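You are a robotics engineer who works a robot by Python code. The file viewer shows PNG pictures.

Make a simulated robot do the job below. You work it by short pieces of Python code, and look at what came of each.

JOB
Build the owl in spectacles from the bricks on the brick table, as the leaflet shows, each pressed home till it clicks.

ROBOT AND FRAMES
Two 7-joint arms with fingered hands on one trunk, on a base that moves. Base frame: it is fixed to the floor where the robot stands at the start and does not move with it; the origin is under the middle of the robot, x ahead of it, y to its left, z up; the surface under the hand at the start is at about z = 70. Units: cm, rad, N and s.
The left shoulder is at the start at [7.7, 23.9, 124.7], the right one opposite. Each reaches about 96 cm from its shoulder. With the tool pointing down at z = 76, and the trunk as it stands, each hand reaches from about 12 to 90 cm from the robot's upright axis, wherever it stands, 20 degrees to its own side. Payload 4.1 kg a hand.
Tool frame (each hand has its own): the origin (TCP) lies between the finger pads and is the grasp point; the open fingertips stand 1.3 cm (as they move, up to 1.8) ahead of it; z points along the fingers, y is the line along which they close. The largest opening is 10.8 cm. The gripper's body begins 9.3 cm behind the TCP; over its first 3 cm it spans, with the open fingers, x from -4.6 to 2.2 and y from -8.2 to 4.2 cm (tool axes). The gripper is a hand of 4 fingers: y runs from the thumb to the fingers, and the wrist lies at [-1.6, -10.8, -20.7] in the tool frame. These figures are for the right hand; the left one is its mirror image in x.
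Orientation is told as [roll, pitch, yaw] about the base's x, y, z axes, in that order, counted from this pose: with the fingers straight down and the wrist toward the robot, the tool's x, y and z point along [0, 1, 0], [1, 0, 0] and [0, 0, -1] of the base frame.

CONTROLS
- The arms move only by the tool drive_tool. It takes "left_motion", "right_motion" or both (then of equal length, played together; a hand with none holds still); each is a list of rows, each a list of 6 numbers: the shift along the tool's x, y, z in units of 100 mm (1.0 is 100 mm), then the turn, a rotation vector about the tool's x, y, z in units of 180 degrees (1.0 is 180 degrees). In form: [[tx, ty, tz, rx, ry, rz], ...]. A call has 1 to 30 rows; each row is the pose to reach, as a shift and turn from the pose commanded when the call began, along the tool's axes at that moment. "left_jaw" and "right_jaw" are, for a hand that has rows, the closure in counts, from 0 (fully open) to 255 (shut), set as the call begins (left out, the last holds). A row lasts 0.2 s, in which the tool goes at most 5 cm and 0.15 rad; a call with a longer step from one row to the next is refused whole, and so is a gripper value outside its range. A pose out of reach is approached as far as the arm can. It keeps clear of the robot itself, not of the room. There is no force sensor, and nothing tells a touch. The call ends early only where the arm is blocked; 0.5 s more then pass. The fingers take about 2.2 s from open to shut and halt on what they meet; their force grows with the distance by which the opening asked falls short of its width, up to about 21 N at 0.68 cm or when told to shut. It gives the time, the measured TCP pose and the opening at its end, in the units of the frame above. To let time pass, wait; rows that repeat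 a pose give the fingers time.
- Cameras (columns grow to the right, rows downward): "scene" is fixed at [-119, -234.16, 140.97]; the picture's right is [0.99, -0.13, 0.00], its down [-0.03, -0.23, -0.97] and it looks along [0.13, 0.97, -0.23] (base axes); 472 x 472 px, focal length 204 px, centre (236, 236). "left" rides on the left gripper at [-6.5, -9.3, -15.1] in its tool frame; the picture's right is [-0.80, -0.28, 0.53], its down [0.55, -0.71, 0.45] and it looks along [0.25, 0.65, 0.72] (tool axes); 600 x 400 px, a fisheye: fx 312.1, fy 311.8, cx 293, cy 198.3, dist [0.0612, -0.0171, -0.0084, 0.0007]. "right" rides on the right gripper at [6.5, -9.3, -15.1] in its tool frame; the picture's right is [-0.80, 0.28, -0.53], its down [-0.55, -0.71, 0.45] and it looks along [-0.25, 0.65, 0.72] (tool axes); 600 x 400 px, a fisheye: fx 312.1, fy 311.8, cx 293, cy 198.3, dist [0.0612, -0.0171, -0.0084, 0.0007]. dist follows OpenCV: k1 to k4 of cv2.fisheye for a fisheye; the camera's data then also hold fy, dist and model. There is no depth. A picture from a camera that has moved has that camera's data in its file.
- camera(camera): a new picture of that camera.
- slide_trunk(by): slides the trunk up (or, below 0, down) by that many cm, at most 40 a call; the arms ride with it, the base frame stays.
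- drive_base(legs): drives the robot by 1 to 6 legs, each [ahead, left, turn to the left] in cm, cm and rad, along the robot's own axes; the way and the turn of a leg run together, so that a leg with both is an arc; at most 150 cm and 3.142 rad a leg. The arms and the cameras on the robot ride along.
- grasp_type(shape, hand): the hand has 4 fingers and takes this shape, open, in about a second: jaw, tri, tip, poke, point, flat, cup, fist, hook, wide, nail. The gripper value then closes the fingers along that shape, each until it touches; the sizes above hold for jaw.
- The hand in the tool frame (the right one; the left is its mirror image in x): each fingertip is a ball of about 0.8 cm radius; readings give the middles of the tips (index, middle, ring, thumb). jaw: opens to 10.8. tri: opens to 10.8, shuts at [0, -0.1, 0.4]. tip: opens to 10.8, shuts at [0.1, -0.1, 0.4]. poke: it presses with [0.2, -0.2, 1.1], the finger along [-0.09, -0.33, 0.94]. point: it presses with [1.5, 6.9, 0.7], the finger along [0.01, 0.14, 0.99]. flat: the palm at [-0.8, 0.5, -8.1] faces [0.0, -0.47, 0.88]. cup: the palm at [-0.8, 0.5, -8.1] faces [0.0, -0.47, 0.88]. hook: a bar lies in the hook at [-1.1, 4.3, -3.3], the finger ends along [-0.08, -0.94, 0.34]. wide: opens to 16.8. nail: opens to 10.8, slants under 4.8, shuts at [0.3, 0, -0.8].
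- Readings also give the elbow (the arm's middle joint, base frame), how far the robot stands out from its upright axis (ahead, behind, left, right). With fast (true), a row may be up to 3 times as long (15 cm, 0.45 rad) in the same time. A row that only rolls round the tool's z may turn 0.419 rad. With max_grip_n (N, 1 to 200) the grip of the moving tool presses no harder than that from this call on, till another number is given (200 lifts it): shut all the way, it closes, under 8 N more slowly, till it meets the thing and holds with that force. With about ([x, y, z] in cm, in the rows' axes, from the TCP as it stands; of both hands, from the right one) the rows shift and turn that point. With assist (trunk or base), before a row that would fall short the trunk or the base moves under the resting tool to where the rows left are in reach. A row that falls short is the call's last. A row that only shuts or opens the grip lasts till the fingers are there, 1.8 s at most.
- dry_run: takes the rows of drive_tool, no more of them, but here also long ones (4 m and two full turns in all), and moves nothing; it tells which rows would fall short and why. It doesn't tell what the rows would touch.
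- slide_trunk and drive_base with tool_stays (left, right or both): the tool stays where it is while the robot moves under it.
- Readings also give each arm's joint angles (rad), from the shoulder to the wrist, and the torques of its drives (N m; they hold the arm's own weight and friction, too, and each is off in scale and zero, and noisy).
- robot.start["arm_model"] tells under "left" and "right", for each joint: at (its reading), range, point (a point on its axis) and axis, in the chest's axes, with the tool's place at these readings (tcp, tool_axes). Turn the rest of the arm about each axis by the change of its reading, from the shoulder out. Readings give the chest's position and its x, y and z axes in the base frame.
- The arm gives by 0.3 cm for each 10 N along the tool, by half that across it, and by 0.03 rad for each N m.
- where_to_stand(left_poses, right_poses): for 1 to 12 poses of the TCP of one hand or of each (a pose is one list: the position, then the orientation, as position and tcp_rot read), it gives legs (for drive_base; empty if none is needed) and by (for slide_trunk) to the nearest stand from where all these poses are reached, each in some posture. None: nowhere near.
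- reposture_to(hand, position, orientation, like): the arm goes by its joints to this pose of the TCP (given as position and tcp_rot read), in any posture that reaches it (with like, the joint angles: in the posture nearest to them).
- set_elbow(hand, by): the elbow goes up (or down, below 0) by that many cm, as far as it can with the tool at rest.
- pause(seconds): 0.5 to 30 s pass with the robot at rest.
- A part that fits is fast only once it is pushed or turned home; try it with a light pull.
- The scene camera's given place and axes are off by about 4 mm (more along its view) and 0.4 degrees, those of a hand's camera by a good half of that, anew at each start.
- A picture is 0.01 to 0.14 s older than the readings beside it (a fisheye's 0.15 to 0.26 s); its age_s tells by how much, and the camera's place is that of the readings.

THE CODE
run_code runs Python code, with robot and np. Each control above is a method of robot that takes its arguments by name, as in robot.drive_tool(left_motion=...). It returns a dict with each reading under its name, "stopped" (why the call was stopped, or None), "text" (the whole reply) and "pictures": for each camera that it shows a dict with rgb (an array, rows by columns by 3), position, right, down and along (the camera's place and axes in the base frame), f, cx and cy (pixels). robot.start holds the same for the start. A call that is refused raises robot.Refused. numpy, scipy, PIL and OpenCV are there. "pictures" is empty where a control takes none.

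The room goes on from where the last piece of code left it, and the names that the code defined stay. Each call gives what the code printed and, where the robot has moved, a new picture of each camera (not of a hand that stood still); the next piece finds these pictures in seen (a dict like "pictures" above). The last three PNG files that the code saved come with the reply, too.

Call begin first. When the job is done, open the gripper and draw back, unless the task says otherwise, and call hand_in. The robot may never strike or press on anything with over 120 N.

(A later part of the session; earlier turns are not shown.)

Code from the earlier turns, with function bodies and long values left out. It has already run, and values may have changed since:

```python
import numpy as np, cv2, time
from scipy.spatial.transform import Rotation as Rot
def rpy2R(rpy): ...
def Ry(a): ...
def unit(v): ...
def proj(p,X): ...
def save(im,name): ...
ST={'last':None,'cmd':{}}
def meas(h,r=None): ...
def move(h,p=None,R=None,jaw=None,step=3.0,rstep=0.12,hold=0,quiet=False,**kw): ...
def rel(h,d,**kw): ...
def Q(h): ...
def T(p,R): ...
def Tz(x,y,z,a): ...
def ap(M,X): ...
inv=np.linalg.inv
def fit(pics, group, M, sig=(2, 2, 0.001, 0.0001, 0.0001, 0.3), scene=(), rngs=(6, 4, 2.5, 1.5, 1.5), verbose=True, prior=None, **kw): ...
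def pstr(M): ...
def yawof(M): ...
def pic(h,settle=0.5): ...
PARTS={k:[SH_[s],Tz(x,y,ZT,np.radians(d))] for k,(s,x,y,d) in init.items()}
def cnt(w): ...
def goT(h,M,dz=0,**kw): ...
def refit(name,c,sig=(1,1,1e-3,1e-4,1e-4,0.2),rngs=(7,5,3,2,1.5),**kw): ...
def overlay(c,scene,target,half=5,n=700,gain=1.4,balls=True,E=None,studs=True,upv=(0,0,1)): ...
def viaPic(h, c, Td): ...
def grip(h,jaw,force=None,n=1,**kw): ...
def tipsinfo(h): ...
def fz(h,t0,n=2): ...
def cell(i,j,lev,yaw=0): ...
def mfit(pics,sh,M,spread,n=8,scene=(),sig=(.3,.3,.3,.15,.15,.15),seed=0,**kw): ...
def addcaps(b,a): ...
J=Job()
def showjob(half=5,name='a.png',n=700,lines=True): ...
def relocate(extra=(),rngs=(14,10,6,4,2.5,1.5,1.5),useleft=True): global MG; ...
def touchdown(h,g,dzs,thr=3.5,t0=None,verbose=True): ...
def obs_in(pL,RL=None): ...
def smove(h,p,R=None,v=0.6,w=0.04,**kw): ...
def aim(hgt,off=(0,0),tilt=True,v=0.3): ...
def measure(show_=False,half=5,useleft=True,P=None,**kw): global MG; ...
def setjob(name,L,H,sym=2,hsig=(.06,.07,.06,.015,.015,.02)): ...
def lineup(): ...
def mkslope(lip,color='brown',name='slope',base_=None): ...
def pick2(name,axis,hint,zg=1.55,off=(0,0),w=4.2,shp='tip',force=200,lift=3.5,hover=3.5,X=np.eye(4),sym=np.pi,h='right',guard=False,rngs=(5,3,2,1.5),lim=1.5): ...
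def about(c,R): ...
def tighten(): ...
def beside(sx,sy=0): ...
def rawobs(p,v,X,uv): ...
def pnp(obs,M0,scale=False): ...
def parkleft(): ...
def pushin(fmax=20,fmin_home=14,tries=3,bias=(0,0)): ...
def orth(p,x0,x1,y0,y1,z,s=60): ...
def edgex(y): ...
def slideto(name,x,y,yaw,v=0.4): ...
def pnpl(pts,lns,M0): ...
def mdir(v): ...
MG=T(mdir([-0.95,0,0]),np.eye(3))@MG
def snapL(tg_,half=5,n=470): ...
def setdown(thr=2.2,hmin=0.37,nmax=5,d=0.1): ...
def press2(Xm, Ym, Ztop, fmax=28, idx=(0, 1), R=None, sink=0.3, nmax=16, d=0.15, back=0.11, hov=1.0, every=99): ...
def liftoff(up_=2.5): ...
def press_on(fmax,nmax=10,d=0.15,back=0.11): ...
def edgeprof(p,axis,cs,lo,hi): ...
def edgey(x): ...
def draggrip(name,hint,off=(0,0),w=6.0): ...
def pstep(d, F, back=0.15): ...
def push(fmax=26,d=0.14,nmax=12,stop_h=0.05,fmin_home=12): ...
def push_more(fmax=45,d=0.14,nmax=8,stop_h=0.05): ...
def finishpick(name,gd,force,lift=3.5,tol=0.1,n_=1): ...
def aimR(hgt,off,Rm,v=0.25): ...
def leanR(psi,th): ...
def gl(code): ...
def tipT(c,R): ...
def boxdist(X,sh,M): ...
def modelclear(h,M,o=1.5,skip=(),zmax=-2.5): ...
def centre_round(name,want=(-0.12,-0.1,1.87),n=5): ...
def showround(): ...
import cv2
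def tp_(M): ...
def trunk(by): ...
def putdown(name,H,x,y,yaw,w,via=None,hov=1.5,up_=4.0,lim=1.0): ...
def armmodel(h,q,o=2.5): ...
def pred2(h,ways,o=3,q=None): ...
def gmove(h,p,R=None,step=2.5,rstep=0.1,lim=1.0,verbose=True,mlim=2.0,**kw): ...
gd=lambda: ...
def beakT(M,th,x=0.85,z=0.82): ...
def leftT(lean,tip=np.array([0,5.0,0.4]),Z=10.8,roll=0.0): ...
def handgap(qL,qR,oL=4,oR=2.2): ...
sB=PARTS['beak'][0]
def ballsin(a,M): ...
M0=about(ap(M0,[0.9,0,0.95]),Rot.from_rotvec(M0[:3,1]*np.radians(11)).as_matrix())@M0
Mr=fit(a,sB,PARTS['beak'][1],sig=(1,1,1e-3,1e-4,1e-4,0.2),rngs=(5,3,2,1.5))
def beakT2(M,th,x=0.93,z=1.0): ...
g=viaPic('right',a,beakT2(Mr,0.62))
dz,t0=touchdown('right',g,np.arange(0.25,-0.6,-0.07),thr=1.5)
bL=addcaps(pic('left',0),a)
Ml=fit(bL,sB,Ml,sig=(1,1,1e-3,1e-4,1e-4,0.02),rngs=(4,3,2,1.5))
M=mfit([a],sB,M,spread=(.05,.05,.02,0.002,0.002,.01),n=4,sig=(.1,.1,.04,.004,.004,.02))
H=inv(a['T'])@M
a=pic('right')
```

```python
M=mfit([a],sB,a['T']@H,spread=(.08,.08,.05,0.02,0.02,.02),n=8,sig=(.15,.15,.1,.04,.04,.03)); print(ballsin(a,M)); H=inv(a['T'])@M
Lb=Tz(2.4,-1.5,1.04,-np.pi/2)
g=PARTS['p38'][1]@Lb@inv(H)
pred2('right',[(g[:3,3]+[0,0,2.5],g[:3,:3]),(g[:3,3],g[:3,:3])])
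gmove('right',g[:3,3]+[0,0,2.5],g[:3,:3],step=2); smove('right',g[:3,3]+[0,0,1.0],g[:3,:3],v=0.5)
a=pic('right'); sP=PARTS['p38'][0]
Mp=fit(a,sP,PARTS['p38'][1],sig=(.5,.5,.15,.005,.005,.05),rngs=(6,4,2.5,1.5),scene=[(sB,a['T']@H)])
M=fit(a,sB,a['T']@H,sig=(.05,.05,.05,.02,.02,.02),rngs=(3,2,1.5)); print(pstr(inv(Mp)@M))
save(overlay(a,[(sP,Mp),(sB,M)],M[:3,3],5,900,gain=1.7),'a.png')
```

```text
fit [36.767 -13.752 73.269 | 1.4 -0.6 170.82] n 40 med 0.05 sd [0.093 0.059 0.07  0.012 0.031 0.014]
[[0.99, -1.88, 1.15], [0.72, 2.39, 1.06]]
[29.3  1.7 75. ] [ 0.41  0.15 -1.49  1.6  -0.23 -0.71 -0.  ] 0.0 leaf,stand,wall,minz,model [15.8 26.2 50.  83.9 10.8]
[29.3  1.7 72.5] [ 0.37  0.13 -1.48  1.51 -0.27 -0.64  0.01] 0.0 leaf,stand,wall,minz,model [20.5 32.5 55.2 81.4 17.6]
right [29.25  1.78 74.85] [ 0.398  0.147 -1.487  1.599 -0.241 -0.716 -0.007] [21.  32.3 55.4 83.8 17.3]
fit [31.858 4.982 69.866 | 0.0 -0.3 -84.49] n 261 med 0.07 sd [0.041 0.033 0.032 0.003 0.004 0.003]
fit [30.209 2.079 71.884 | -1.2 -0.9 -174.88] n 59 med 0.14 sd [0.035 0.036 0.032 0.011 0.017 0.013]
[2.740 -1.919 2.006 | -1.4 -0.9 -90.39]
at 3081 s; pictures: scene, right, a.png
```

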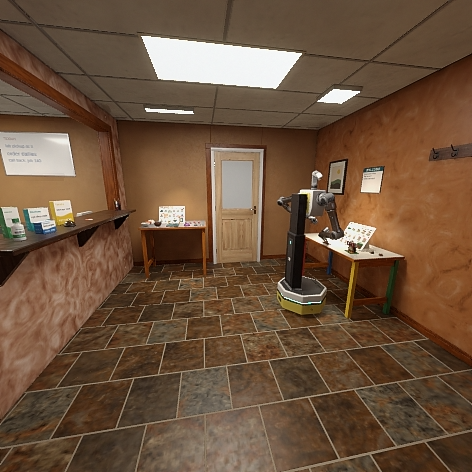

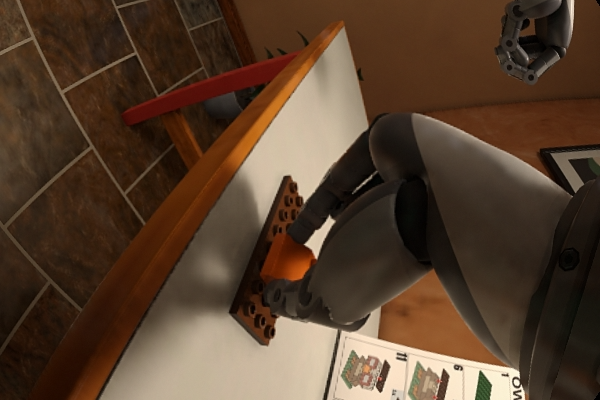

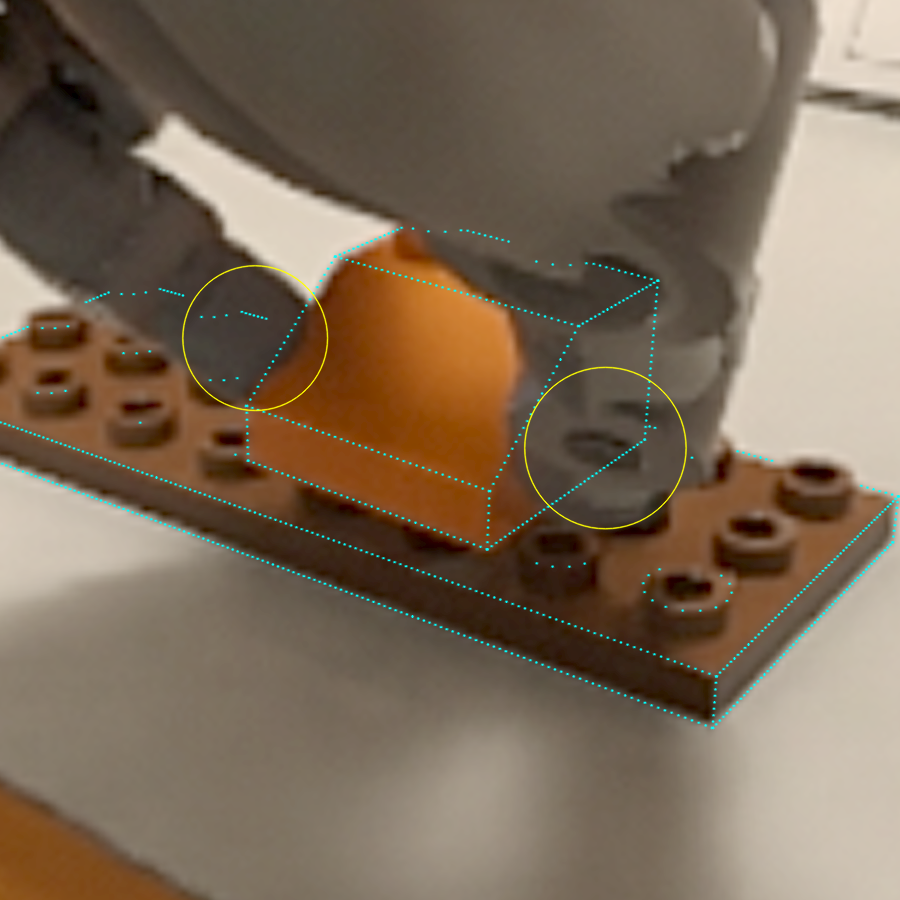

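```python
H=inv(a['T'])@M
g=viaPic('right',a,Mp@Lb@inv(H)); smove('right',g[:3,3]+[0,0,0.45],g[:3,:3],v=0.3)
dz,t0=touchdown('right',g,np.arange(0.3,-0.3,-0.08),thr=1.3); goT('right',g,dz,quiet=True)
grip('right',cnt(3.9),force=200,n=3); tipsinfo('right')
a=pic('right')
Mp=fit(a,sP,Mp,sig=(.5,.5,.15,.005,.005,.05),rngs=(6,4,2.5,1.5),scene=[(sB,a['T']@H)])
Lb2=fit(a,sB,Mp@Lb,sig=(.2,.2,.01,.002,.002,.03),rngs=(5,3,2,1.5)); print(pstr(inv(Mp)@Lb2),ballsin(a,Lb2),fz('right',t0,1).round(1)); M=Lb2
save(overlay(a,[(sP,Mp),(sB,M)],M[:3,3],5,900,gain=1.7),'a.png')
```

```text
touch 0.30:72.68/0.0 0.22:72.64/0.2 0.14:72.50/-0.1 0.06:72.46/2.6
w 3.78 [[0.08, 2.75, 0.38], [-0.94, -0.49, -5.27], [-2.69, -0.79, -5.98], [-0.18, -2.77, 0.25]]
fit [31.834 4.970 69.882 | 0.0 -0.2 -84.28] n 235 med 0.09 sd [0.042 0.032 0.031 0.003 0.003 0.004]
fit [30.701 2.519 70.930 | 0.2 0.0 -174.21] n 75 med 0.12 sd [0.018 0.021 0.01  0.002 0.002 0.008]
[2.330 -1.372 1.040 | 0.0 0.0 -89.94] [[1.23, -2.56, 1.24], [0.91, 2.96, 1.26]] [-0.2 -0.1  0.2]
at 3090 s; pictures: scene, right, a.png
```

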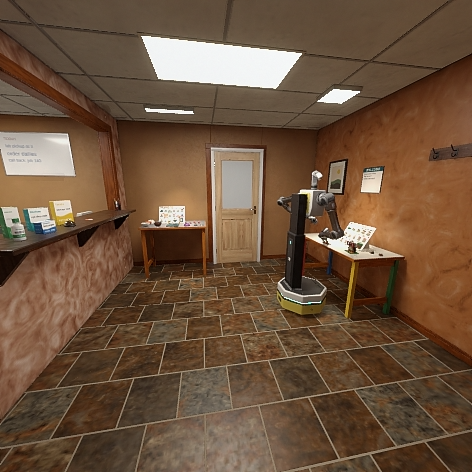

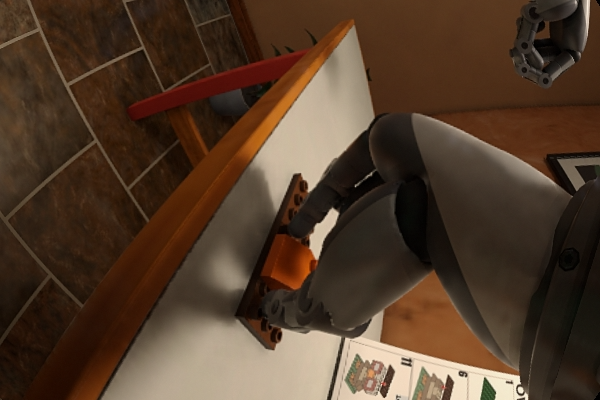

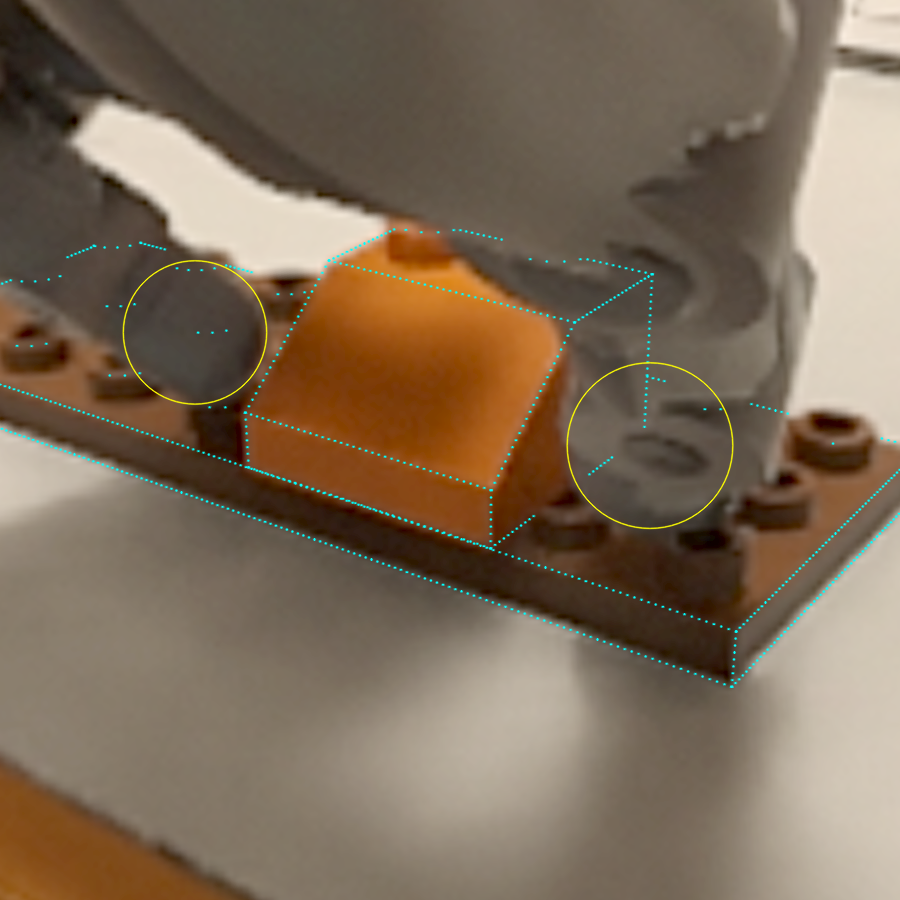

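```python
def beakT3(M,th,x,z,ti=np.array([0.04,2.15,0.39]),tt=np.array([-0.09,-2.17,0.31])):
    R=rpy2R([0,0,yawof(M)-np.pi/2])@Ry(-th); u=unit(R@(ti-tt)); v=-M[:3,1]
    R=Rot.from_rotvec(np.cross(u,v)).as_matrix()@R
    return T(ap(M,[x,0,z])-R@(ti+tt)/2,R)
def closedballs(a,M): return ap(inv(M)@a['T'],np.array([[0.04,2.15,0.39],[-0.09,-2.17,0.31]])).round(2).tolist()
print(closedballs(a,M))
g=viaPic('right',a,beakT3(M,0.62,1.1,0.72))
smove('right',g[:3,3]+[0,0,0.55],g[:3,:3],v=0.3)
dz,t0=touchdown('right',g,np.arange(0.4,-0.01,-0.1),thr=1.5)
a=pic('right')
Mp=fit(a,sP,Mp,sig=(.5,.5,.15,.005,.005,.05),rngs=(6,4,2.5,1.5),scene=[(sB,M)])
M=fit(a,sB,Mp@inv(Mp)@T([0,0,(Mp[2,3]+1.04-M[2,3])],np.eye(3))@M,sig=(.2,.2,.01,.002,.002,.03),rngs=(5,3,2,1.5)); print(pstr(inv(Mp)@M),ballsin(a,M),closedballs(a,M),fz('right',t0,1).round(1))
save(overlay(a,[(sP,Mp),(sB,M)],M[:3,3],5,900,gain=1.7),'a.png')
```

```text
[[1.17, -1.96, 1.23], [0.97, 2.36, 1.18]]
touch 0.40:72.28/-0.4 0.30:72.25/0.0 0.20:72.05/-0.2 0.10:72.09/0.3 0.00:71.85/-0.0
fit [32.377 5.237 69.792 | 0.1 -0.4 -84.43] n 207 med 0.09 sd [0.052 0.037 0.038 0.004 0.004 0.005]
fit [31.273 2.674 70.834 | 0.2 -0.0 -173.41] n 64 med 0.15 sd [0.019 0.026 0.01  0.002 0.002 0.013]
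[2.451 -1.345 1.029 | -0.2 -0.1 -88.98] [[1.59, -2.79, 0.79], [1.6, 2.74, 0.89]] [[1.56, -2.19, 0.79], [1.62, 2.13, 0.81]] [ 1.4  1.9 -1.4]
at 3098 s; pictures: scene, right, a.png
```

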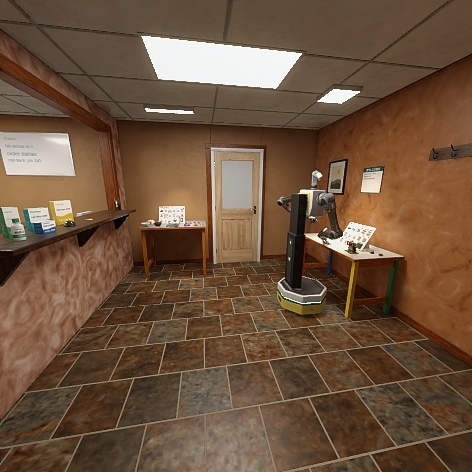

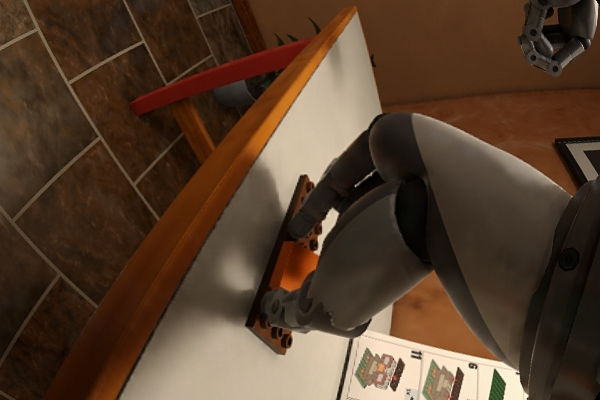

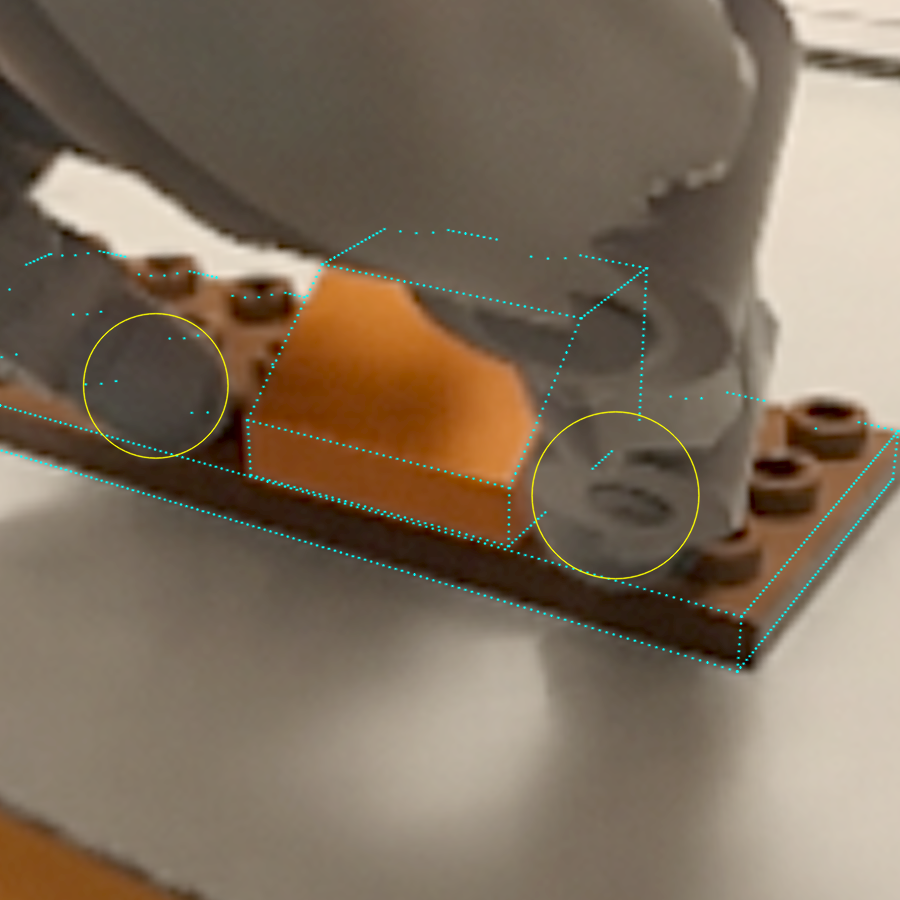

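```python
def both(a):
    global Mp,M
    Mp=fit(a,sP,Mp,sig=(.5,.5,.03,.005,.005,.05),rngs=(6,4,2.5,1.5),scene=[(sB,M)],verbose=False)
    M=fit(a,sB,T([0,0,(Mp[2,3]+1.04-M[2,3])],np.eye(3))@M,sig=(.2,.2,.01,.002,.002,.03),rngs=(5,3,2,1.5),verbose=False); print('plate',pstr(Mp),'beak on plate',pstr(inv(Mp)@M),closedballs(a,M))
Mp[2,3]=69.87; both(a)
rel('right',[0,0,0.4],quiet=True)
a=pic('right'); both(a)
g=viaPic('right',a,beakT3(M,0.62,0.85,1.15)); smove('right',g[:3,3],g[:3,:3],v=0.25)
a=pic('right'); both(a)
grip('right',255,force=3,n=3); grip('right',255,force=6,n=2); tipsinfo('right')
rel('right',[0,0,0.35],quiet=True)
a=pic('right'); Mp=fit(a,sP,Mp,sig=(.5,.5,.03,.005,.005,.05),rngs=(6,4,2.5,1.5),scene=[(sB,M)])
M=mfit([a],sB,T([0,0,0.35],np.eye(3))@M,spread=(.05,.05,.05,0.01,0.01,.01),n=5,sig=(.08,.08,.08,.03,.03,.03)); print(pstr(inv(Mp)@M),closedballs(a,M)); H=inv(a['T'])@M
save(overlay(a,[(sP,Mp),(sB,M)],M[:3,3],5,900,gain=1.7),'a.png')
```

```text
plate [32.305 5.183 69.849 | 0.1 -0.7 -84.78] beak on plate [2.474 -1.332 1.014 | -0.4 -0.1 -88.42] [[1.48, -2.25, 0.74], [1.55, 2.07, 0.75]]
plate [32.340 5.285 69.857 | 0.1 -0.5 -84.61] beak on plate [2.455 -1.329 1.021 | -0.3 -0.1 -88.51] [[1.6, -2.13, 1.2], [1.68, 2.19, 1.21]]
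plate [32.269 5.212 69.839 | 0.2 -0.7 -84.81] beak on plate [2.463 -1.328 1.014 | -0.5 -0.2 -88.81] [[0.79, -2.25, 1.19], [0.77, 2.07, 1.18]]
w 2.66 [[0.0, 2.08, 0.42], [-0.8, -0.27, -6.25], [-2.69, -0.44, -7.0], [-0.06, -2.17, 0.25]]
fit [32.189 5.183 69.830 | 0.2 -0.6 -84.72] n 256 med 0.10 sd [0.031 0.026 0.025 0.003 0.004 0.004]
fit [31.015 2.834 71.239 | -0.3 0.7 -176.76] n 59 med 0.13 sd [0.05  0.053 0.048 0.012 0.025 0.011]
[2.247 -1.380 1.389 | -0.9 0.5 -92.05] [[0.9, -1.98, 1.12], [0.64, 2.34, 1.15]]
at 3104 s; pictures: scene, right, a.png
```

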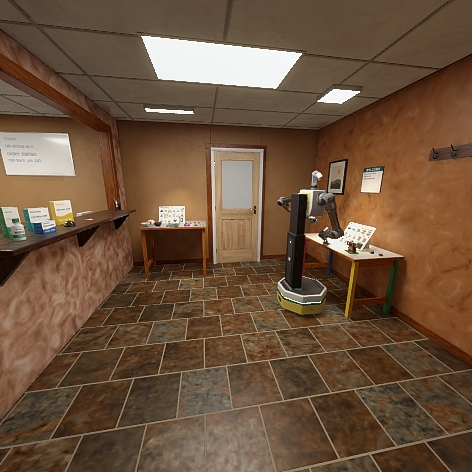

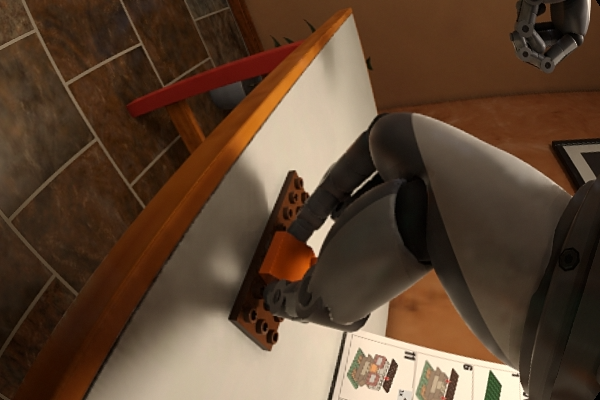

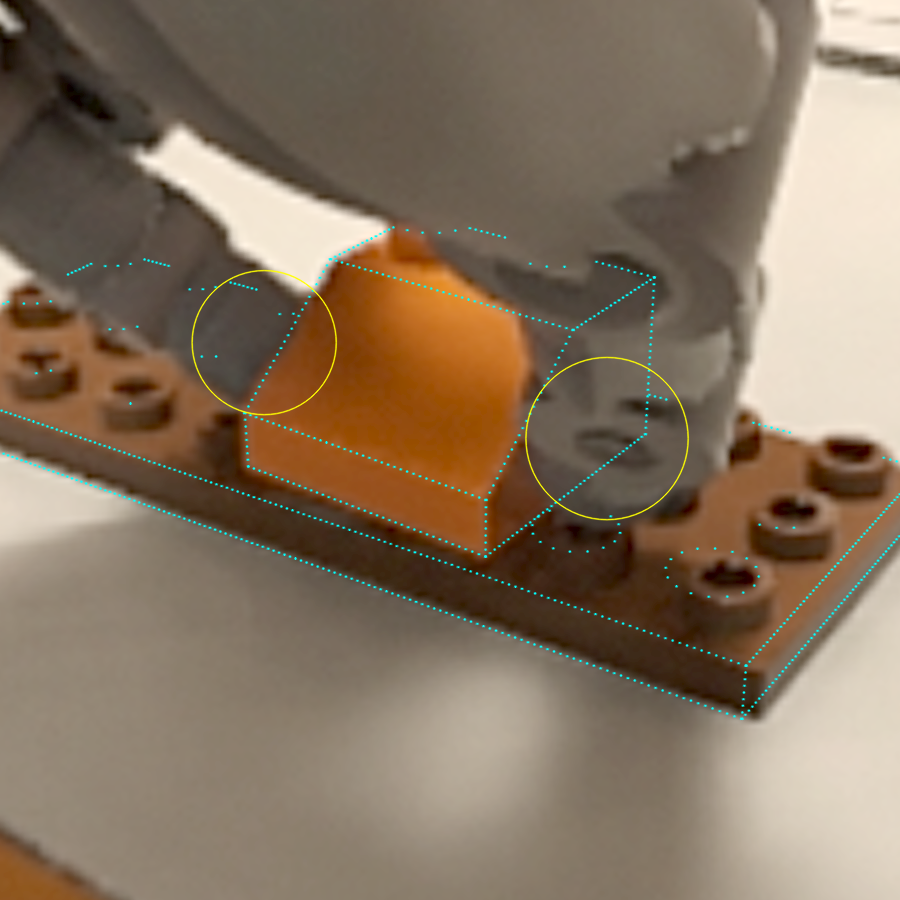

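```python
Lb=Tz(2.25,-1.85,1.04,-np.pi/2)
g=viaPic('right',a,Mp@Lb@inv(H)); smove('right',g[:3,3]+[0,0,0.3],g[:3,:3],v=0.25)
dz,t0=touchdown('right',g,np.arange(0.2,-0.3,-0.07),thr=1.2); goT('right',g,dz,quiet=True)
grip('right',cnt(3.7),force=200,n=3)
M=Mp@Lb; a=pic('right'); both(a)
TI,TT=np.array([0.04-0.15,2.15,0.39]),np.array([-0.09+0.15,-2.17,0.31])
g=viaPic('right',a,beakT3(M,0.62,1.1,0.68,TI,TT))
smove('right',g[:3,3]+[0,0,0.45],g[:3,:3],v=0.25); a=pic('right'); both(a)
g=viaPic('right',a,beakT3(M,0.62,1.1,0.68,TI,TT))
for dz in (0.25,0.1,0.0):
    goT('right',g,dz,quiet=True); a=pic('right'); both(a)
save(overlay(a,[(sP,Mp),(sB,M)],M[:3,3],5,900,gain=1.7),'a.png')
```

```text
touch 0.20:72.53/0.3 0.13:72.42/0.1 0.06:72.41/0.2 -0.01:72.33/2.0
plate [32.264 5.245 69.831 | 0.2 -0.6 -84.62] beak on plate [2.164 -1.711 1.026 | 0.1 0.1 -88.60] [[0.95, -1.91, 1.18], [0.81, 2.41, 1.2]]
plate [32.360 5.299 69.837 | 0.1 -0.5 -84.60] beak on plate [2.156 -1.708 1.027 | 0.1 0.1 -88.32] [[1.25, -2.1, 1.02], [1.02, 2.21, 1.2]]
plate [32.159 5.095 69.823 | 0.1 -0.6 -84.59] beak on plate [2.203 -1.704 1.021 | 0.1 0.1 -88.96] [[1.11, -2.18, 0.74], [0.8, 2.12, 0.92]]
plate [32.336 5.214 69.816 | 0.2 -0.7 -84.74] beak on plate [2.105 -1.704 1.023 | -0.1 0.0 -89.14] [[1.23, -2.12, 0.72], [0.9, 2.19, 0.91]]
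plate [32.469 5.219 69.793 | 0.2 -0.7 -85.40] beak on plate [2.116 -1.727 1.020 | -0.1 0.0 -90.89] [[1.38, -1.99, 0.52], [0.87, 2.29, 0.71]]
at 3118 s; pictures: scene, right, a.png
```

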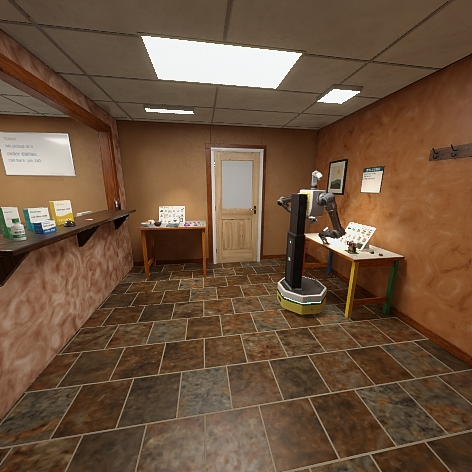

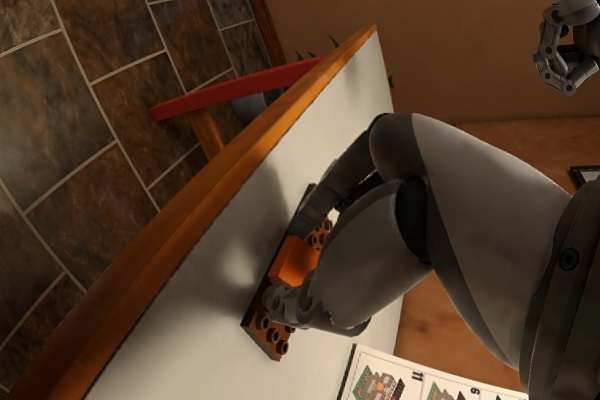

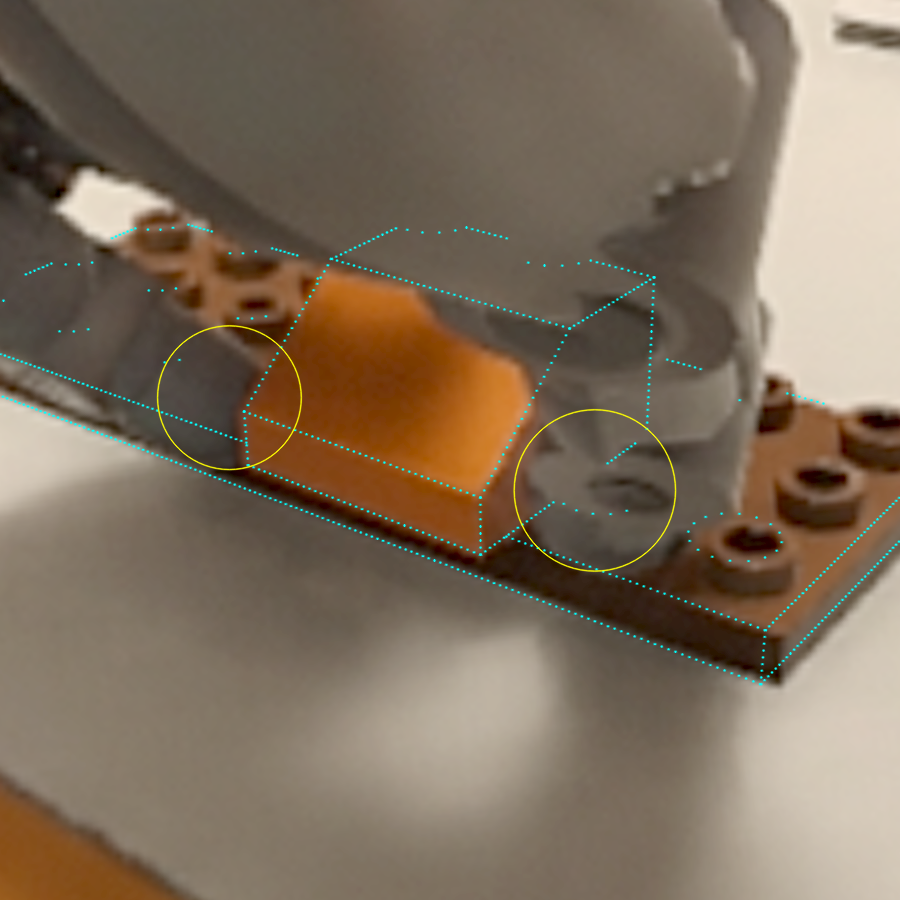

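```python
rel('right',[0,0,0.05],quiet=True)
grip('right',255,force=3,n=3); tipsinfo('right'); grip('right',255,force=7,n=3); tipsinfo('right')
a=pic('right'); H=inv(a['T'])@M
smove('right',ST['cmd']['right'][0]+[0,0,0.8],v=0.3); smove('right',ST['cmd']['right'][0]+[0,0,2.5],v=0.6)
a=pic('right'); M=mfit([a],sB,a['T']@H,spread=(.08,.08,.05,0.02,0.02,.02),n=8,sig=(.15,.15,.1,.04,.04,.04)); print(ballsin(a,M)); H=inv(a['T'])@M
refit('p38',a,rngs=(10,7,5,3,2,1.5))
save(overlay(a,[tuple(PARTS['p38']),(sB,M)],M[:3,3]+[0,0,-1],5.5,900,gain=1.7),'a.png')
```

```text
w 2.87 [[0.02, 2.09, 0.37], [-1.01, -0.43, -5.69], [-2.65, -0.55, -6.49], [-0.11, -2.36, 0.23]]
w 2.77 [[-0.07, 1.99, 0.42], [-1.08, -0.29, -6.36], [-2.67, -0.41, -7.21], [-0.04, -2.32, 0.29]]
fit [30.842 3.096 74.370 | 0.1 0.9 -173.24] n 53 med 0.16 sd [0.08  0.088 0.068 0.017 0.028 0.017]
[[1.15, -1.87, 0.56], [1.02, 2.44, 0.74]]
fit [32.457 5.157 70.000 | -0.0 -0.0 -84.25] n 263 med 0.08 sd [0.005 0.011 0.001 0.    0.    0.001]
at 3125 s; pictures: scene, right, a.png
```

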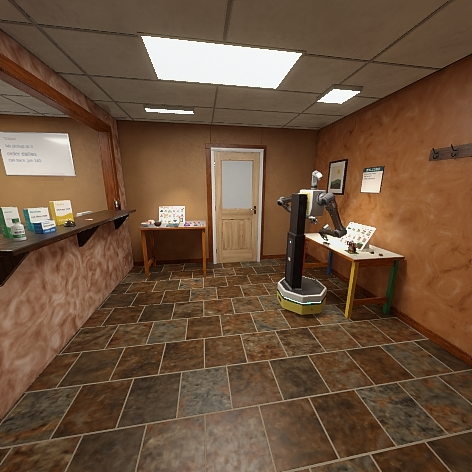

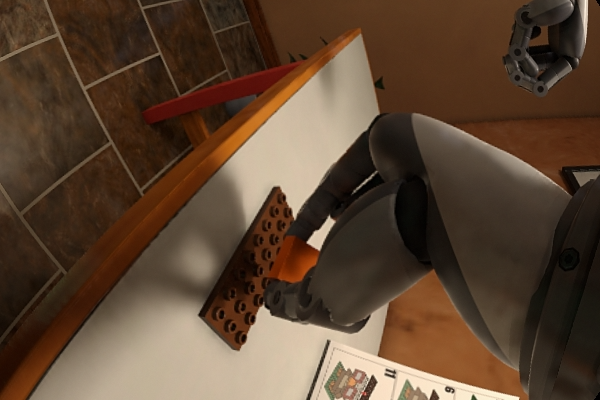

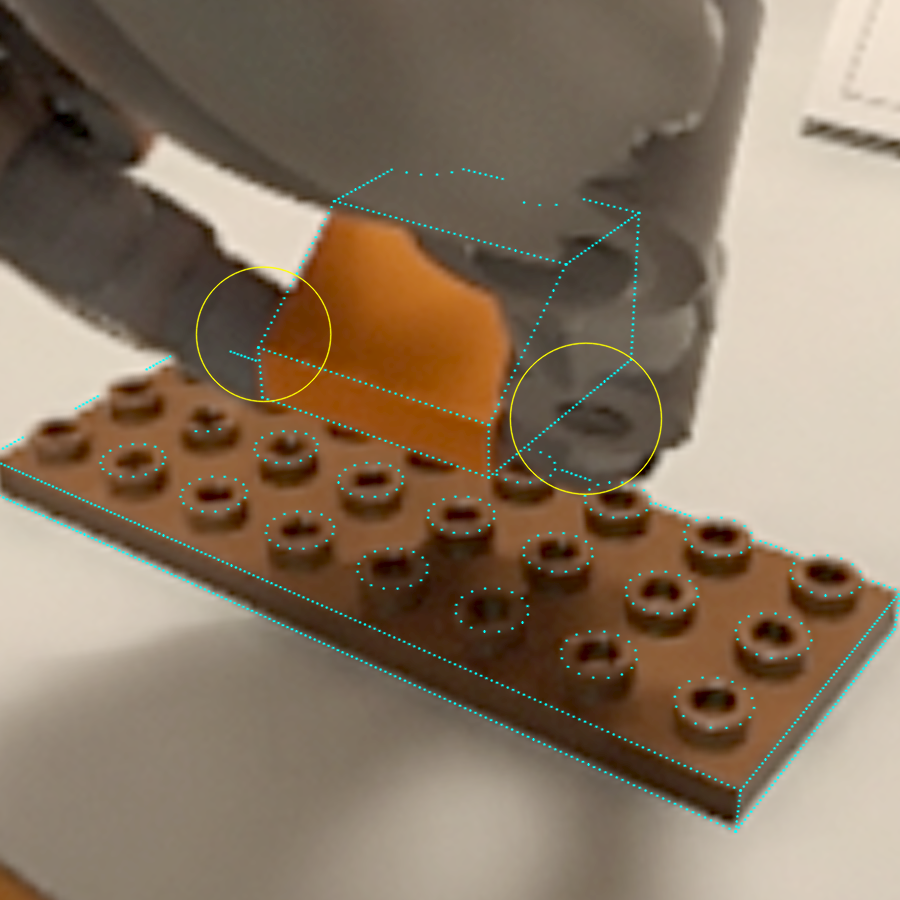

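```python
L=cell(3.5,0.5,12,-np.pi/2)
Mt=MG@T([0,-3.6,0.8],np.eye(3))@L@inv(H); print(pstr(Mt))
pred2('right',[([30,-10,81],Mt[:3,:3]),([29,-22,80],Mt[:3,:3]),(Mt[:3,3]+[-1.5,0,0],Mt[:3,:3]),(Mt[:3,3],Mt[:3,:3])],o=2.2)
gmove('right',[30,-10,81],Mt[:3,:3]); gmove('right',[29,-22,80]); gmove('right',Mt[:3,3]+[-1.5,0,0]); smove('right',Mt[:3,3],v=0.5)
obs_in([37,-17.5,84])
P=relocate(extra=[(sB,pic('right',0)['T']@H)],rngs=(10,6,4,2.5,1.5,1.5))
setjob('beak',L,H,1,hsig=(0.1,0.1,0.1,0.03,0.03,0.03)); measure(True,5)
```

```text
[30.988 -33.006 79.385 | -178.6 34.2 175.10]
[ 30 -10  81] [ 0.37  0.36 -1.43  2.   -0.22 -1.08  0.04] 0.0 leaf,stand,wall,minz,model [20.8 30.1 54.8 86.7 14.8]
[ 29 -22  80] [ 0.27  0.68 -1.39  2.15 -0.25 -0.9   0.05] 0.0 leaf,stand,wall,minz,model [22.4 30.4 55.1 88.3  7.2]
[ 29.5 -33.   79.4] [ 0.19  0.96 -1.3   2.18 -0.26 -0.63  0.09] 0.0 leaf,stand,wall,minz,model [22.7 31.4 55.9 89.5  5. ]
[ 31.  -33.   79.4] [ 0.22  0.96 -1.3   2.16 -0.23 -0.62  0.08] 0.0 leaf,stand,wall,minz,model [21.3 30.3 54.4 89.5  3.5]
right [29.8  -9.78 80.61] [ 0.368  0.349 -1.442  1.984 -0.232 -1.082  0.045] [22.5 30.6 55.3 87.8 15.2]
right [ 28.59 -21.85  79.78] [ 0.276  0.667 -1.412  2.145 -0.276 -0.913  0.061] [23.4 32.  56.6 89.9  7.8]
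right [ 29.22 -32.78  79.18] [ 0.187  0.953 -1.312  2.176 -0.278 -0.644  0.087] [22.9 32.1 56.2 89.3  5.3]
left [ 36.95 -17.64  84.14] [-0.082  0.393 -0.92   1.698 -1.684 -0.628  1.941] [-3.88, 17.44, 93.28] [17.9 21.4 46.6 78.2]
model moved [ 0.   -0.03  0.  ] -0.41 [39.054 -34.151 70.000 | 0.0 -0.0 -99.14]
   off [ 0.18 -3.87  0.58] rot [ 0.8 -1.1  0.1] | dH [ 0.08 -0.07 -0.07] [ 0.9 -0.6 -0.7] | dG [0.02 0.05] 0.5 | zmax 1.1 n 50
at 3144 s; pictures: scene, right, left, a.png
```

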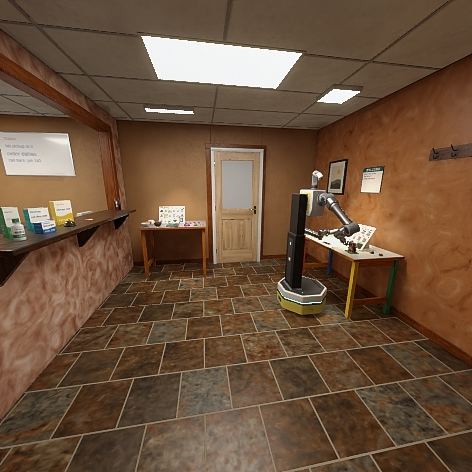

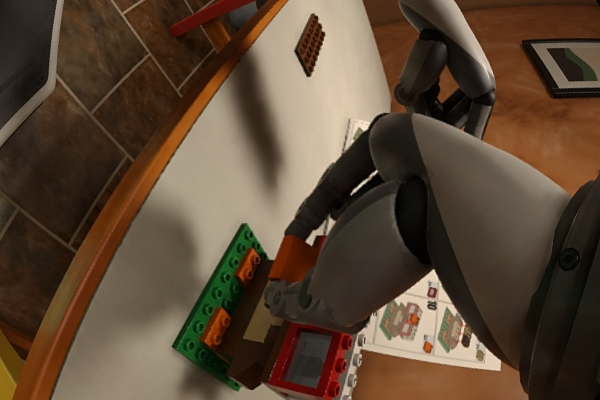

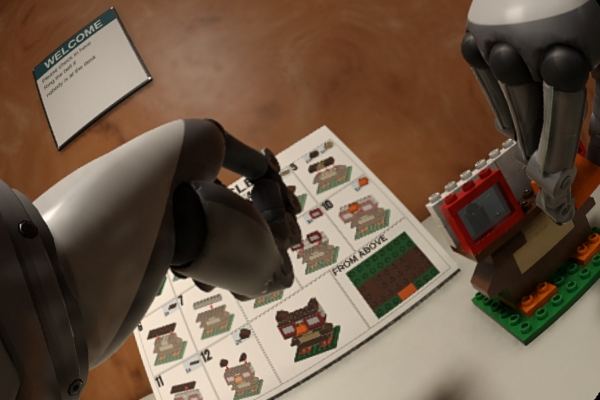

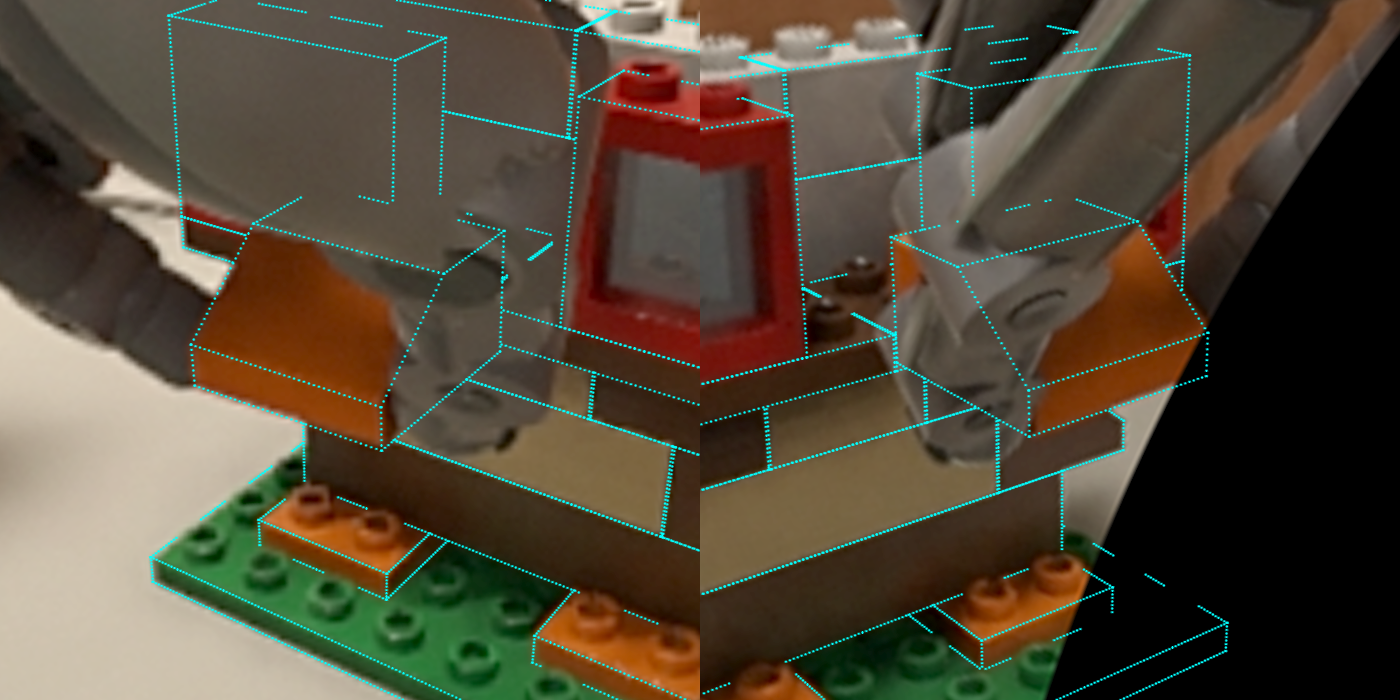

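```python
obs_in([33,-19,81.5])
measure(); J.H0=J.H; J.hsig=(0.06,0.06,0.06,0.02,0.02,0.02)
aim(0.72,(0,-2.8)); measure(); aim(0.72,(0,-2.15)); measure(True,4)
print(handgap(Q('left'),Q('right'),oL=0))
```

```text
left [ 32.82 -19.07  81.76] [-0.119  0.387 -0.99   1.649 -1.789 -0.707  2.023] [-5.69, 16.63, 93.42] [20.2 25.7 50.6 75.9]
   off [ 0.18 -3.87  0.63] rot [ 1.  -1.5  0.1] | dH [ 0.06 -0.08 -0.11] [ 1.2 -0.8 -1. ] | dG [-0.02 -0.01] 0.0 | zmax 1.2 n 89
   off [-0.03 -2.79  0.8 ] rot [-0.5  0.3 -0.1] | dH [-0.02  0.   -0.02] [0.1 0.3 0.2] | dG [-0.03  0.06] -0.1 | zmax 1.4 n 95
   off [-0.03 -2.16  0.67] rot [ 0.2 -0.1 -0.2] | dH [-0.02 -0.01 -0.03] [0.  0.1 0.3] | dG [ 0.02 -0.04] 0.1 | zmax 0.9 n 105
(6.9, 2, 4)
at 3150 s; pictures: scene, right, left, a.png
```

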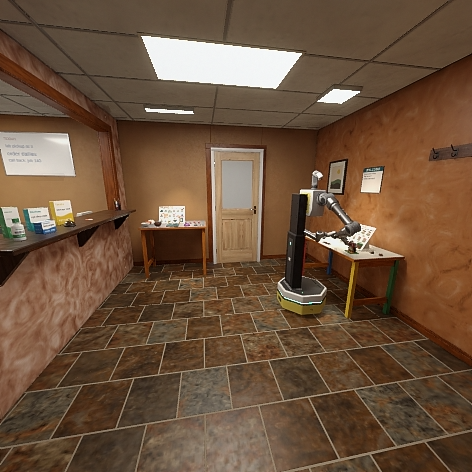

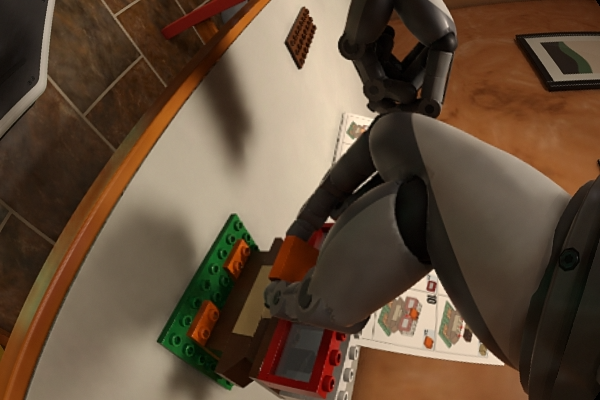

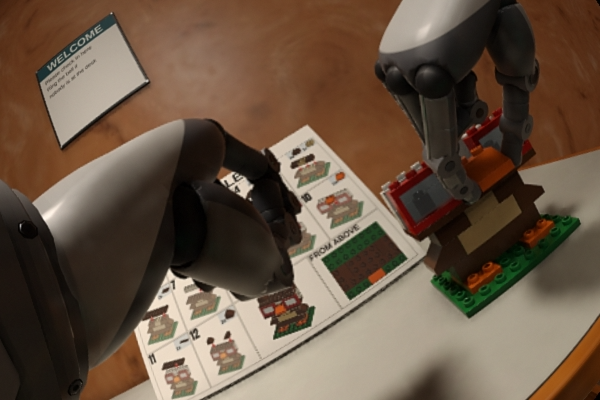

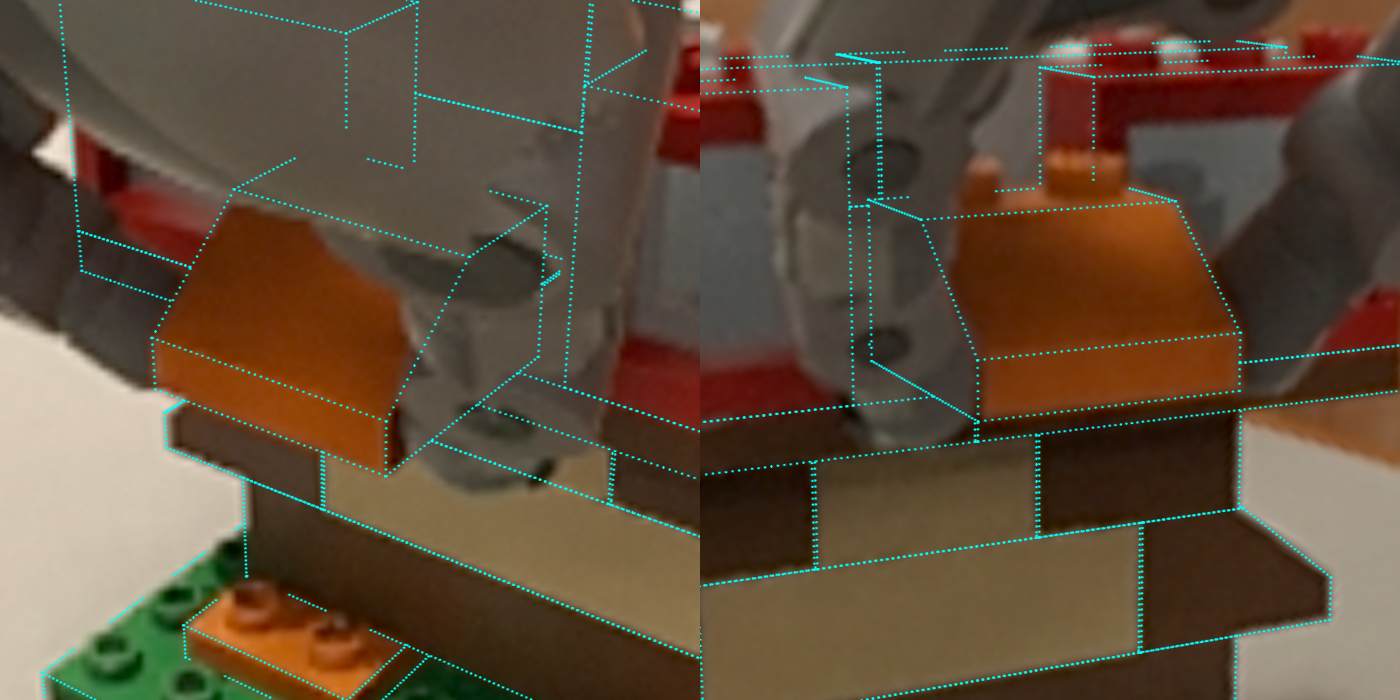

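```python
def patchshift(i0,i1,c,r=14):
    x,y=int(round(c[0])),int(round(c[1])); f=lambda im: cv2.GaussianBlur(im[y-r:y+r,x-r:x+r].astype(np.float32).mean(2),(0,0),0.8)
    W=np.eye(2,3,dtype=np.float32)
    try: cc,W=cv2.findTransformECC(f(i0),f(i1),W,cv2.MOTION_TRANSLATION,(3,60,1e-5),None,1)
    except cv2.error: return np.array([np.nan,np.nan])
    return W[:,2].copy()
REF=J.P[1]
def watchmodel(p=None,pts=((-6.4,-1.6,11.5),(-6.4,-4.8,0.6),(6.4,-4.8,0.6),(6.4,-1.6,5))):
    p=J.P[1] if p is None else p
    print('      px shift',[patchshift(REF['rgb'],p['rgb'],proj(REF,ap(MG,np.array(q,float))).ravel()).round(1).tolist() for q in pts])
J.H0=J.H; J.hsig=(0.04,0.04,0.04,0.015,0.015,0.015)
for y in (-1.8,-1.55,-1.3):
    aim(0.68,(0.3*J.err[0],y),v=0.2); measure(); watchmodel()
showjob(4)
```

```text
off [ 0.03 -1.86  0.71] rot [0.1 0.  0.2] | dH [-0.   -0.01 -0.01] [-0.   0.1  0.1] | dG [0.06 0.02] -0.0 | zmax 1.4 n 105
      px shift [[-0.0, 0.10000000149011612], [-0.0, 0.0], [-0.10000000149011612, 0.10000000149011612], [0.0, 0.10000000149011612]]
   off [ 0.03 -1.52  0.64] rot [ 0.2 -0.1  0.3] | dH [ 0.02 -0.02  0.02] [-0.1 -0.1 -0.4] | dG [-0.05 -0.02] -0.0 | zmax 0.9 n 107
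      px shift [[-0.0, -0.0], [-0.10000000149011612, -0.0], [-0.10000000149011612, 0.0], [-0.0, 0.0]]
   off [ 0.05 -1.3   0.68] rot [ 0.1 -0.  -0.1] | dH [ 0.02 -0.02  0.01] [-0.1 -0.1 -0.4] | dG [0.04 0.01] -0.1 | zmax 1.0 n 107
      px shift [[-0.0, 0.0], [-0.10000000149011612, 0.0], [-0.10000000149011612, 0.20000000298023224], [-0.0, 0.10000000149011612]]
at 3154 s; pictures: scene, right, a.png
```

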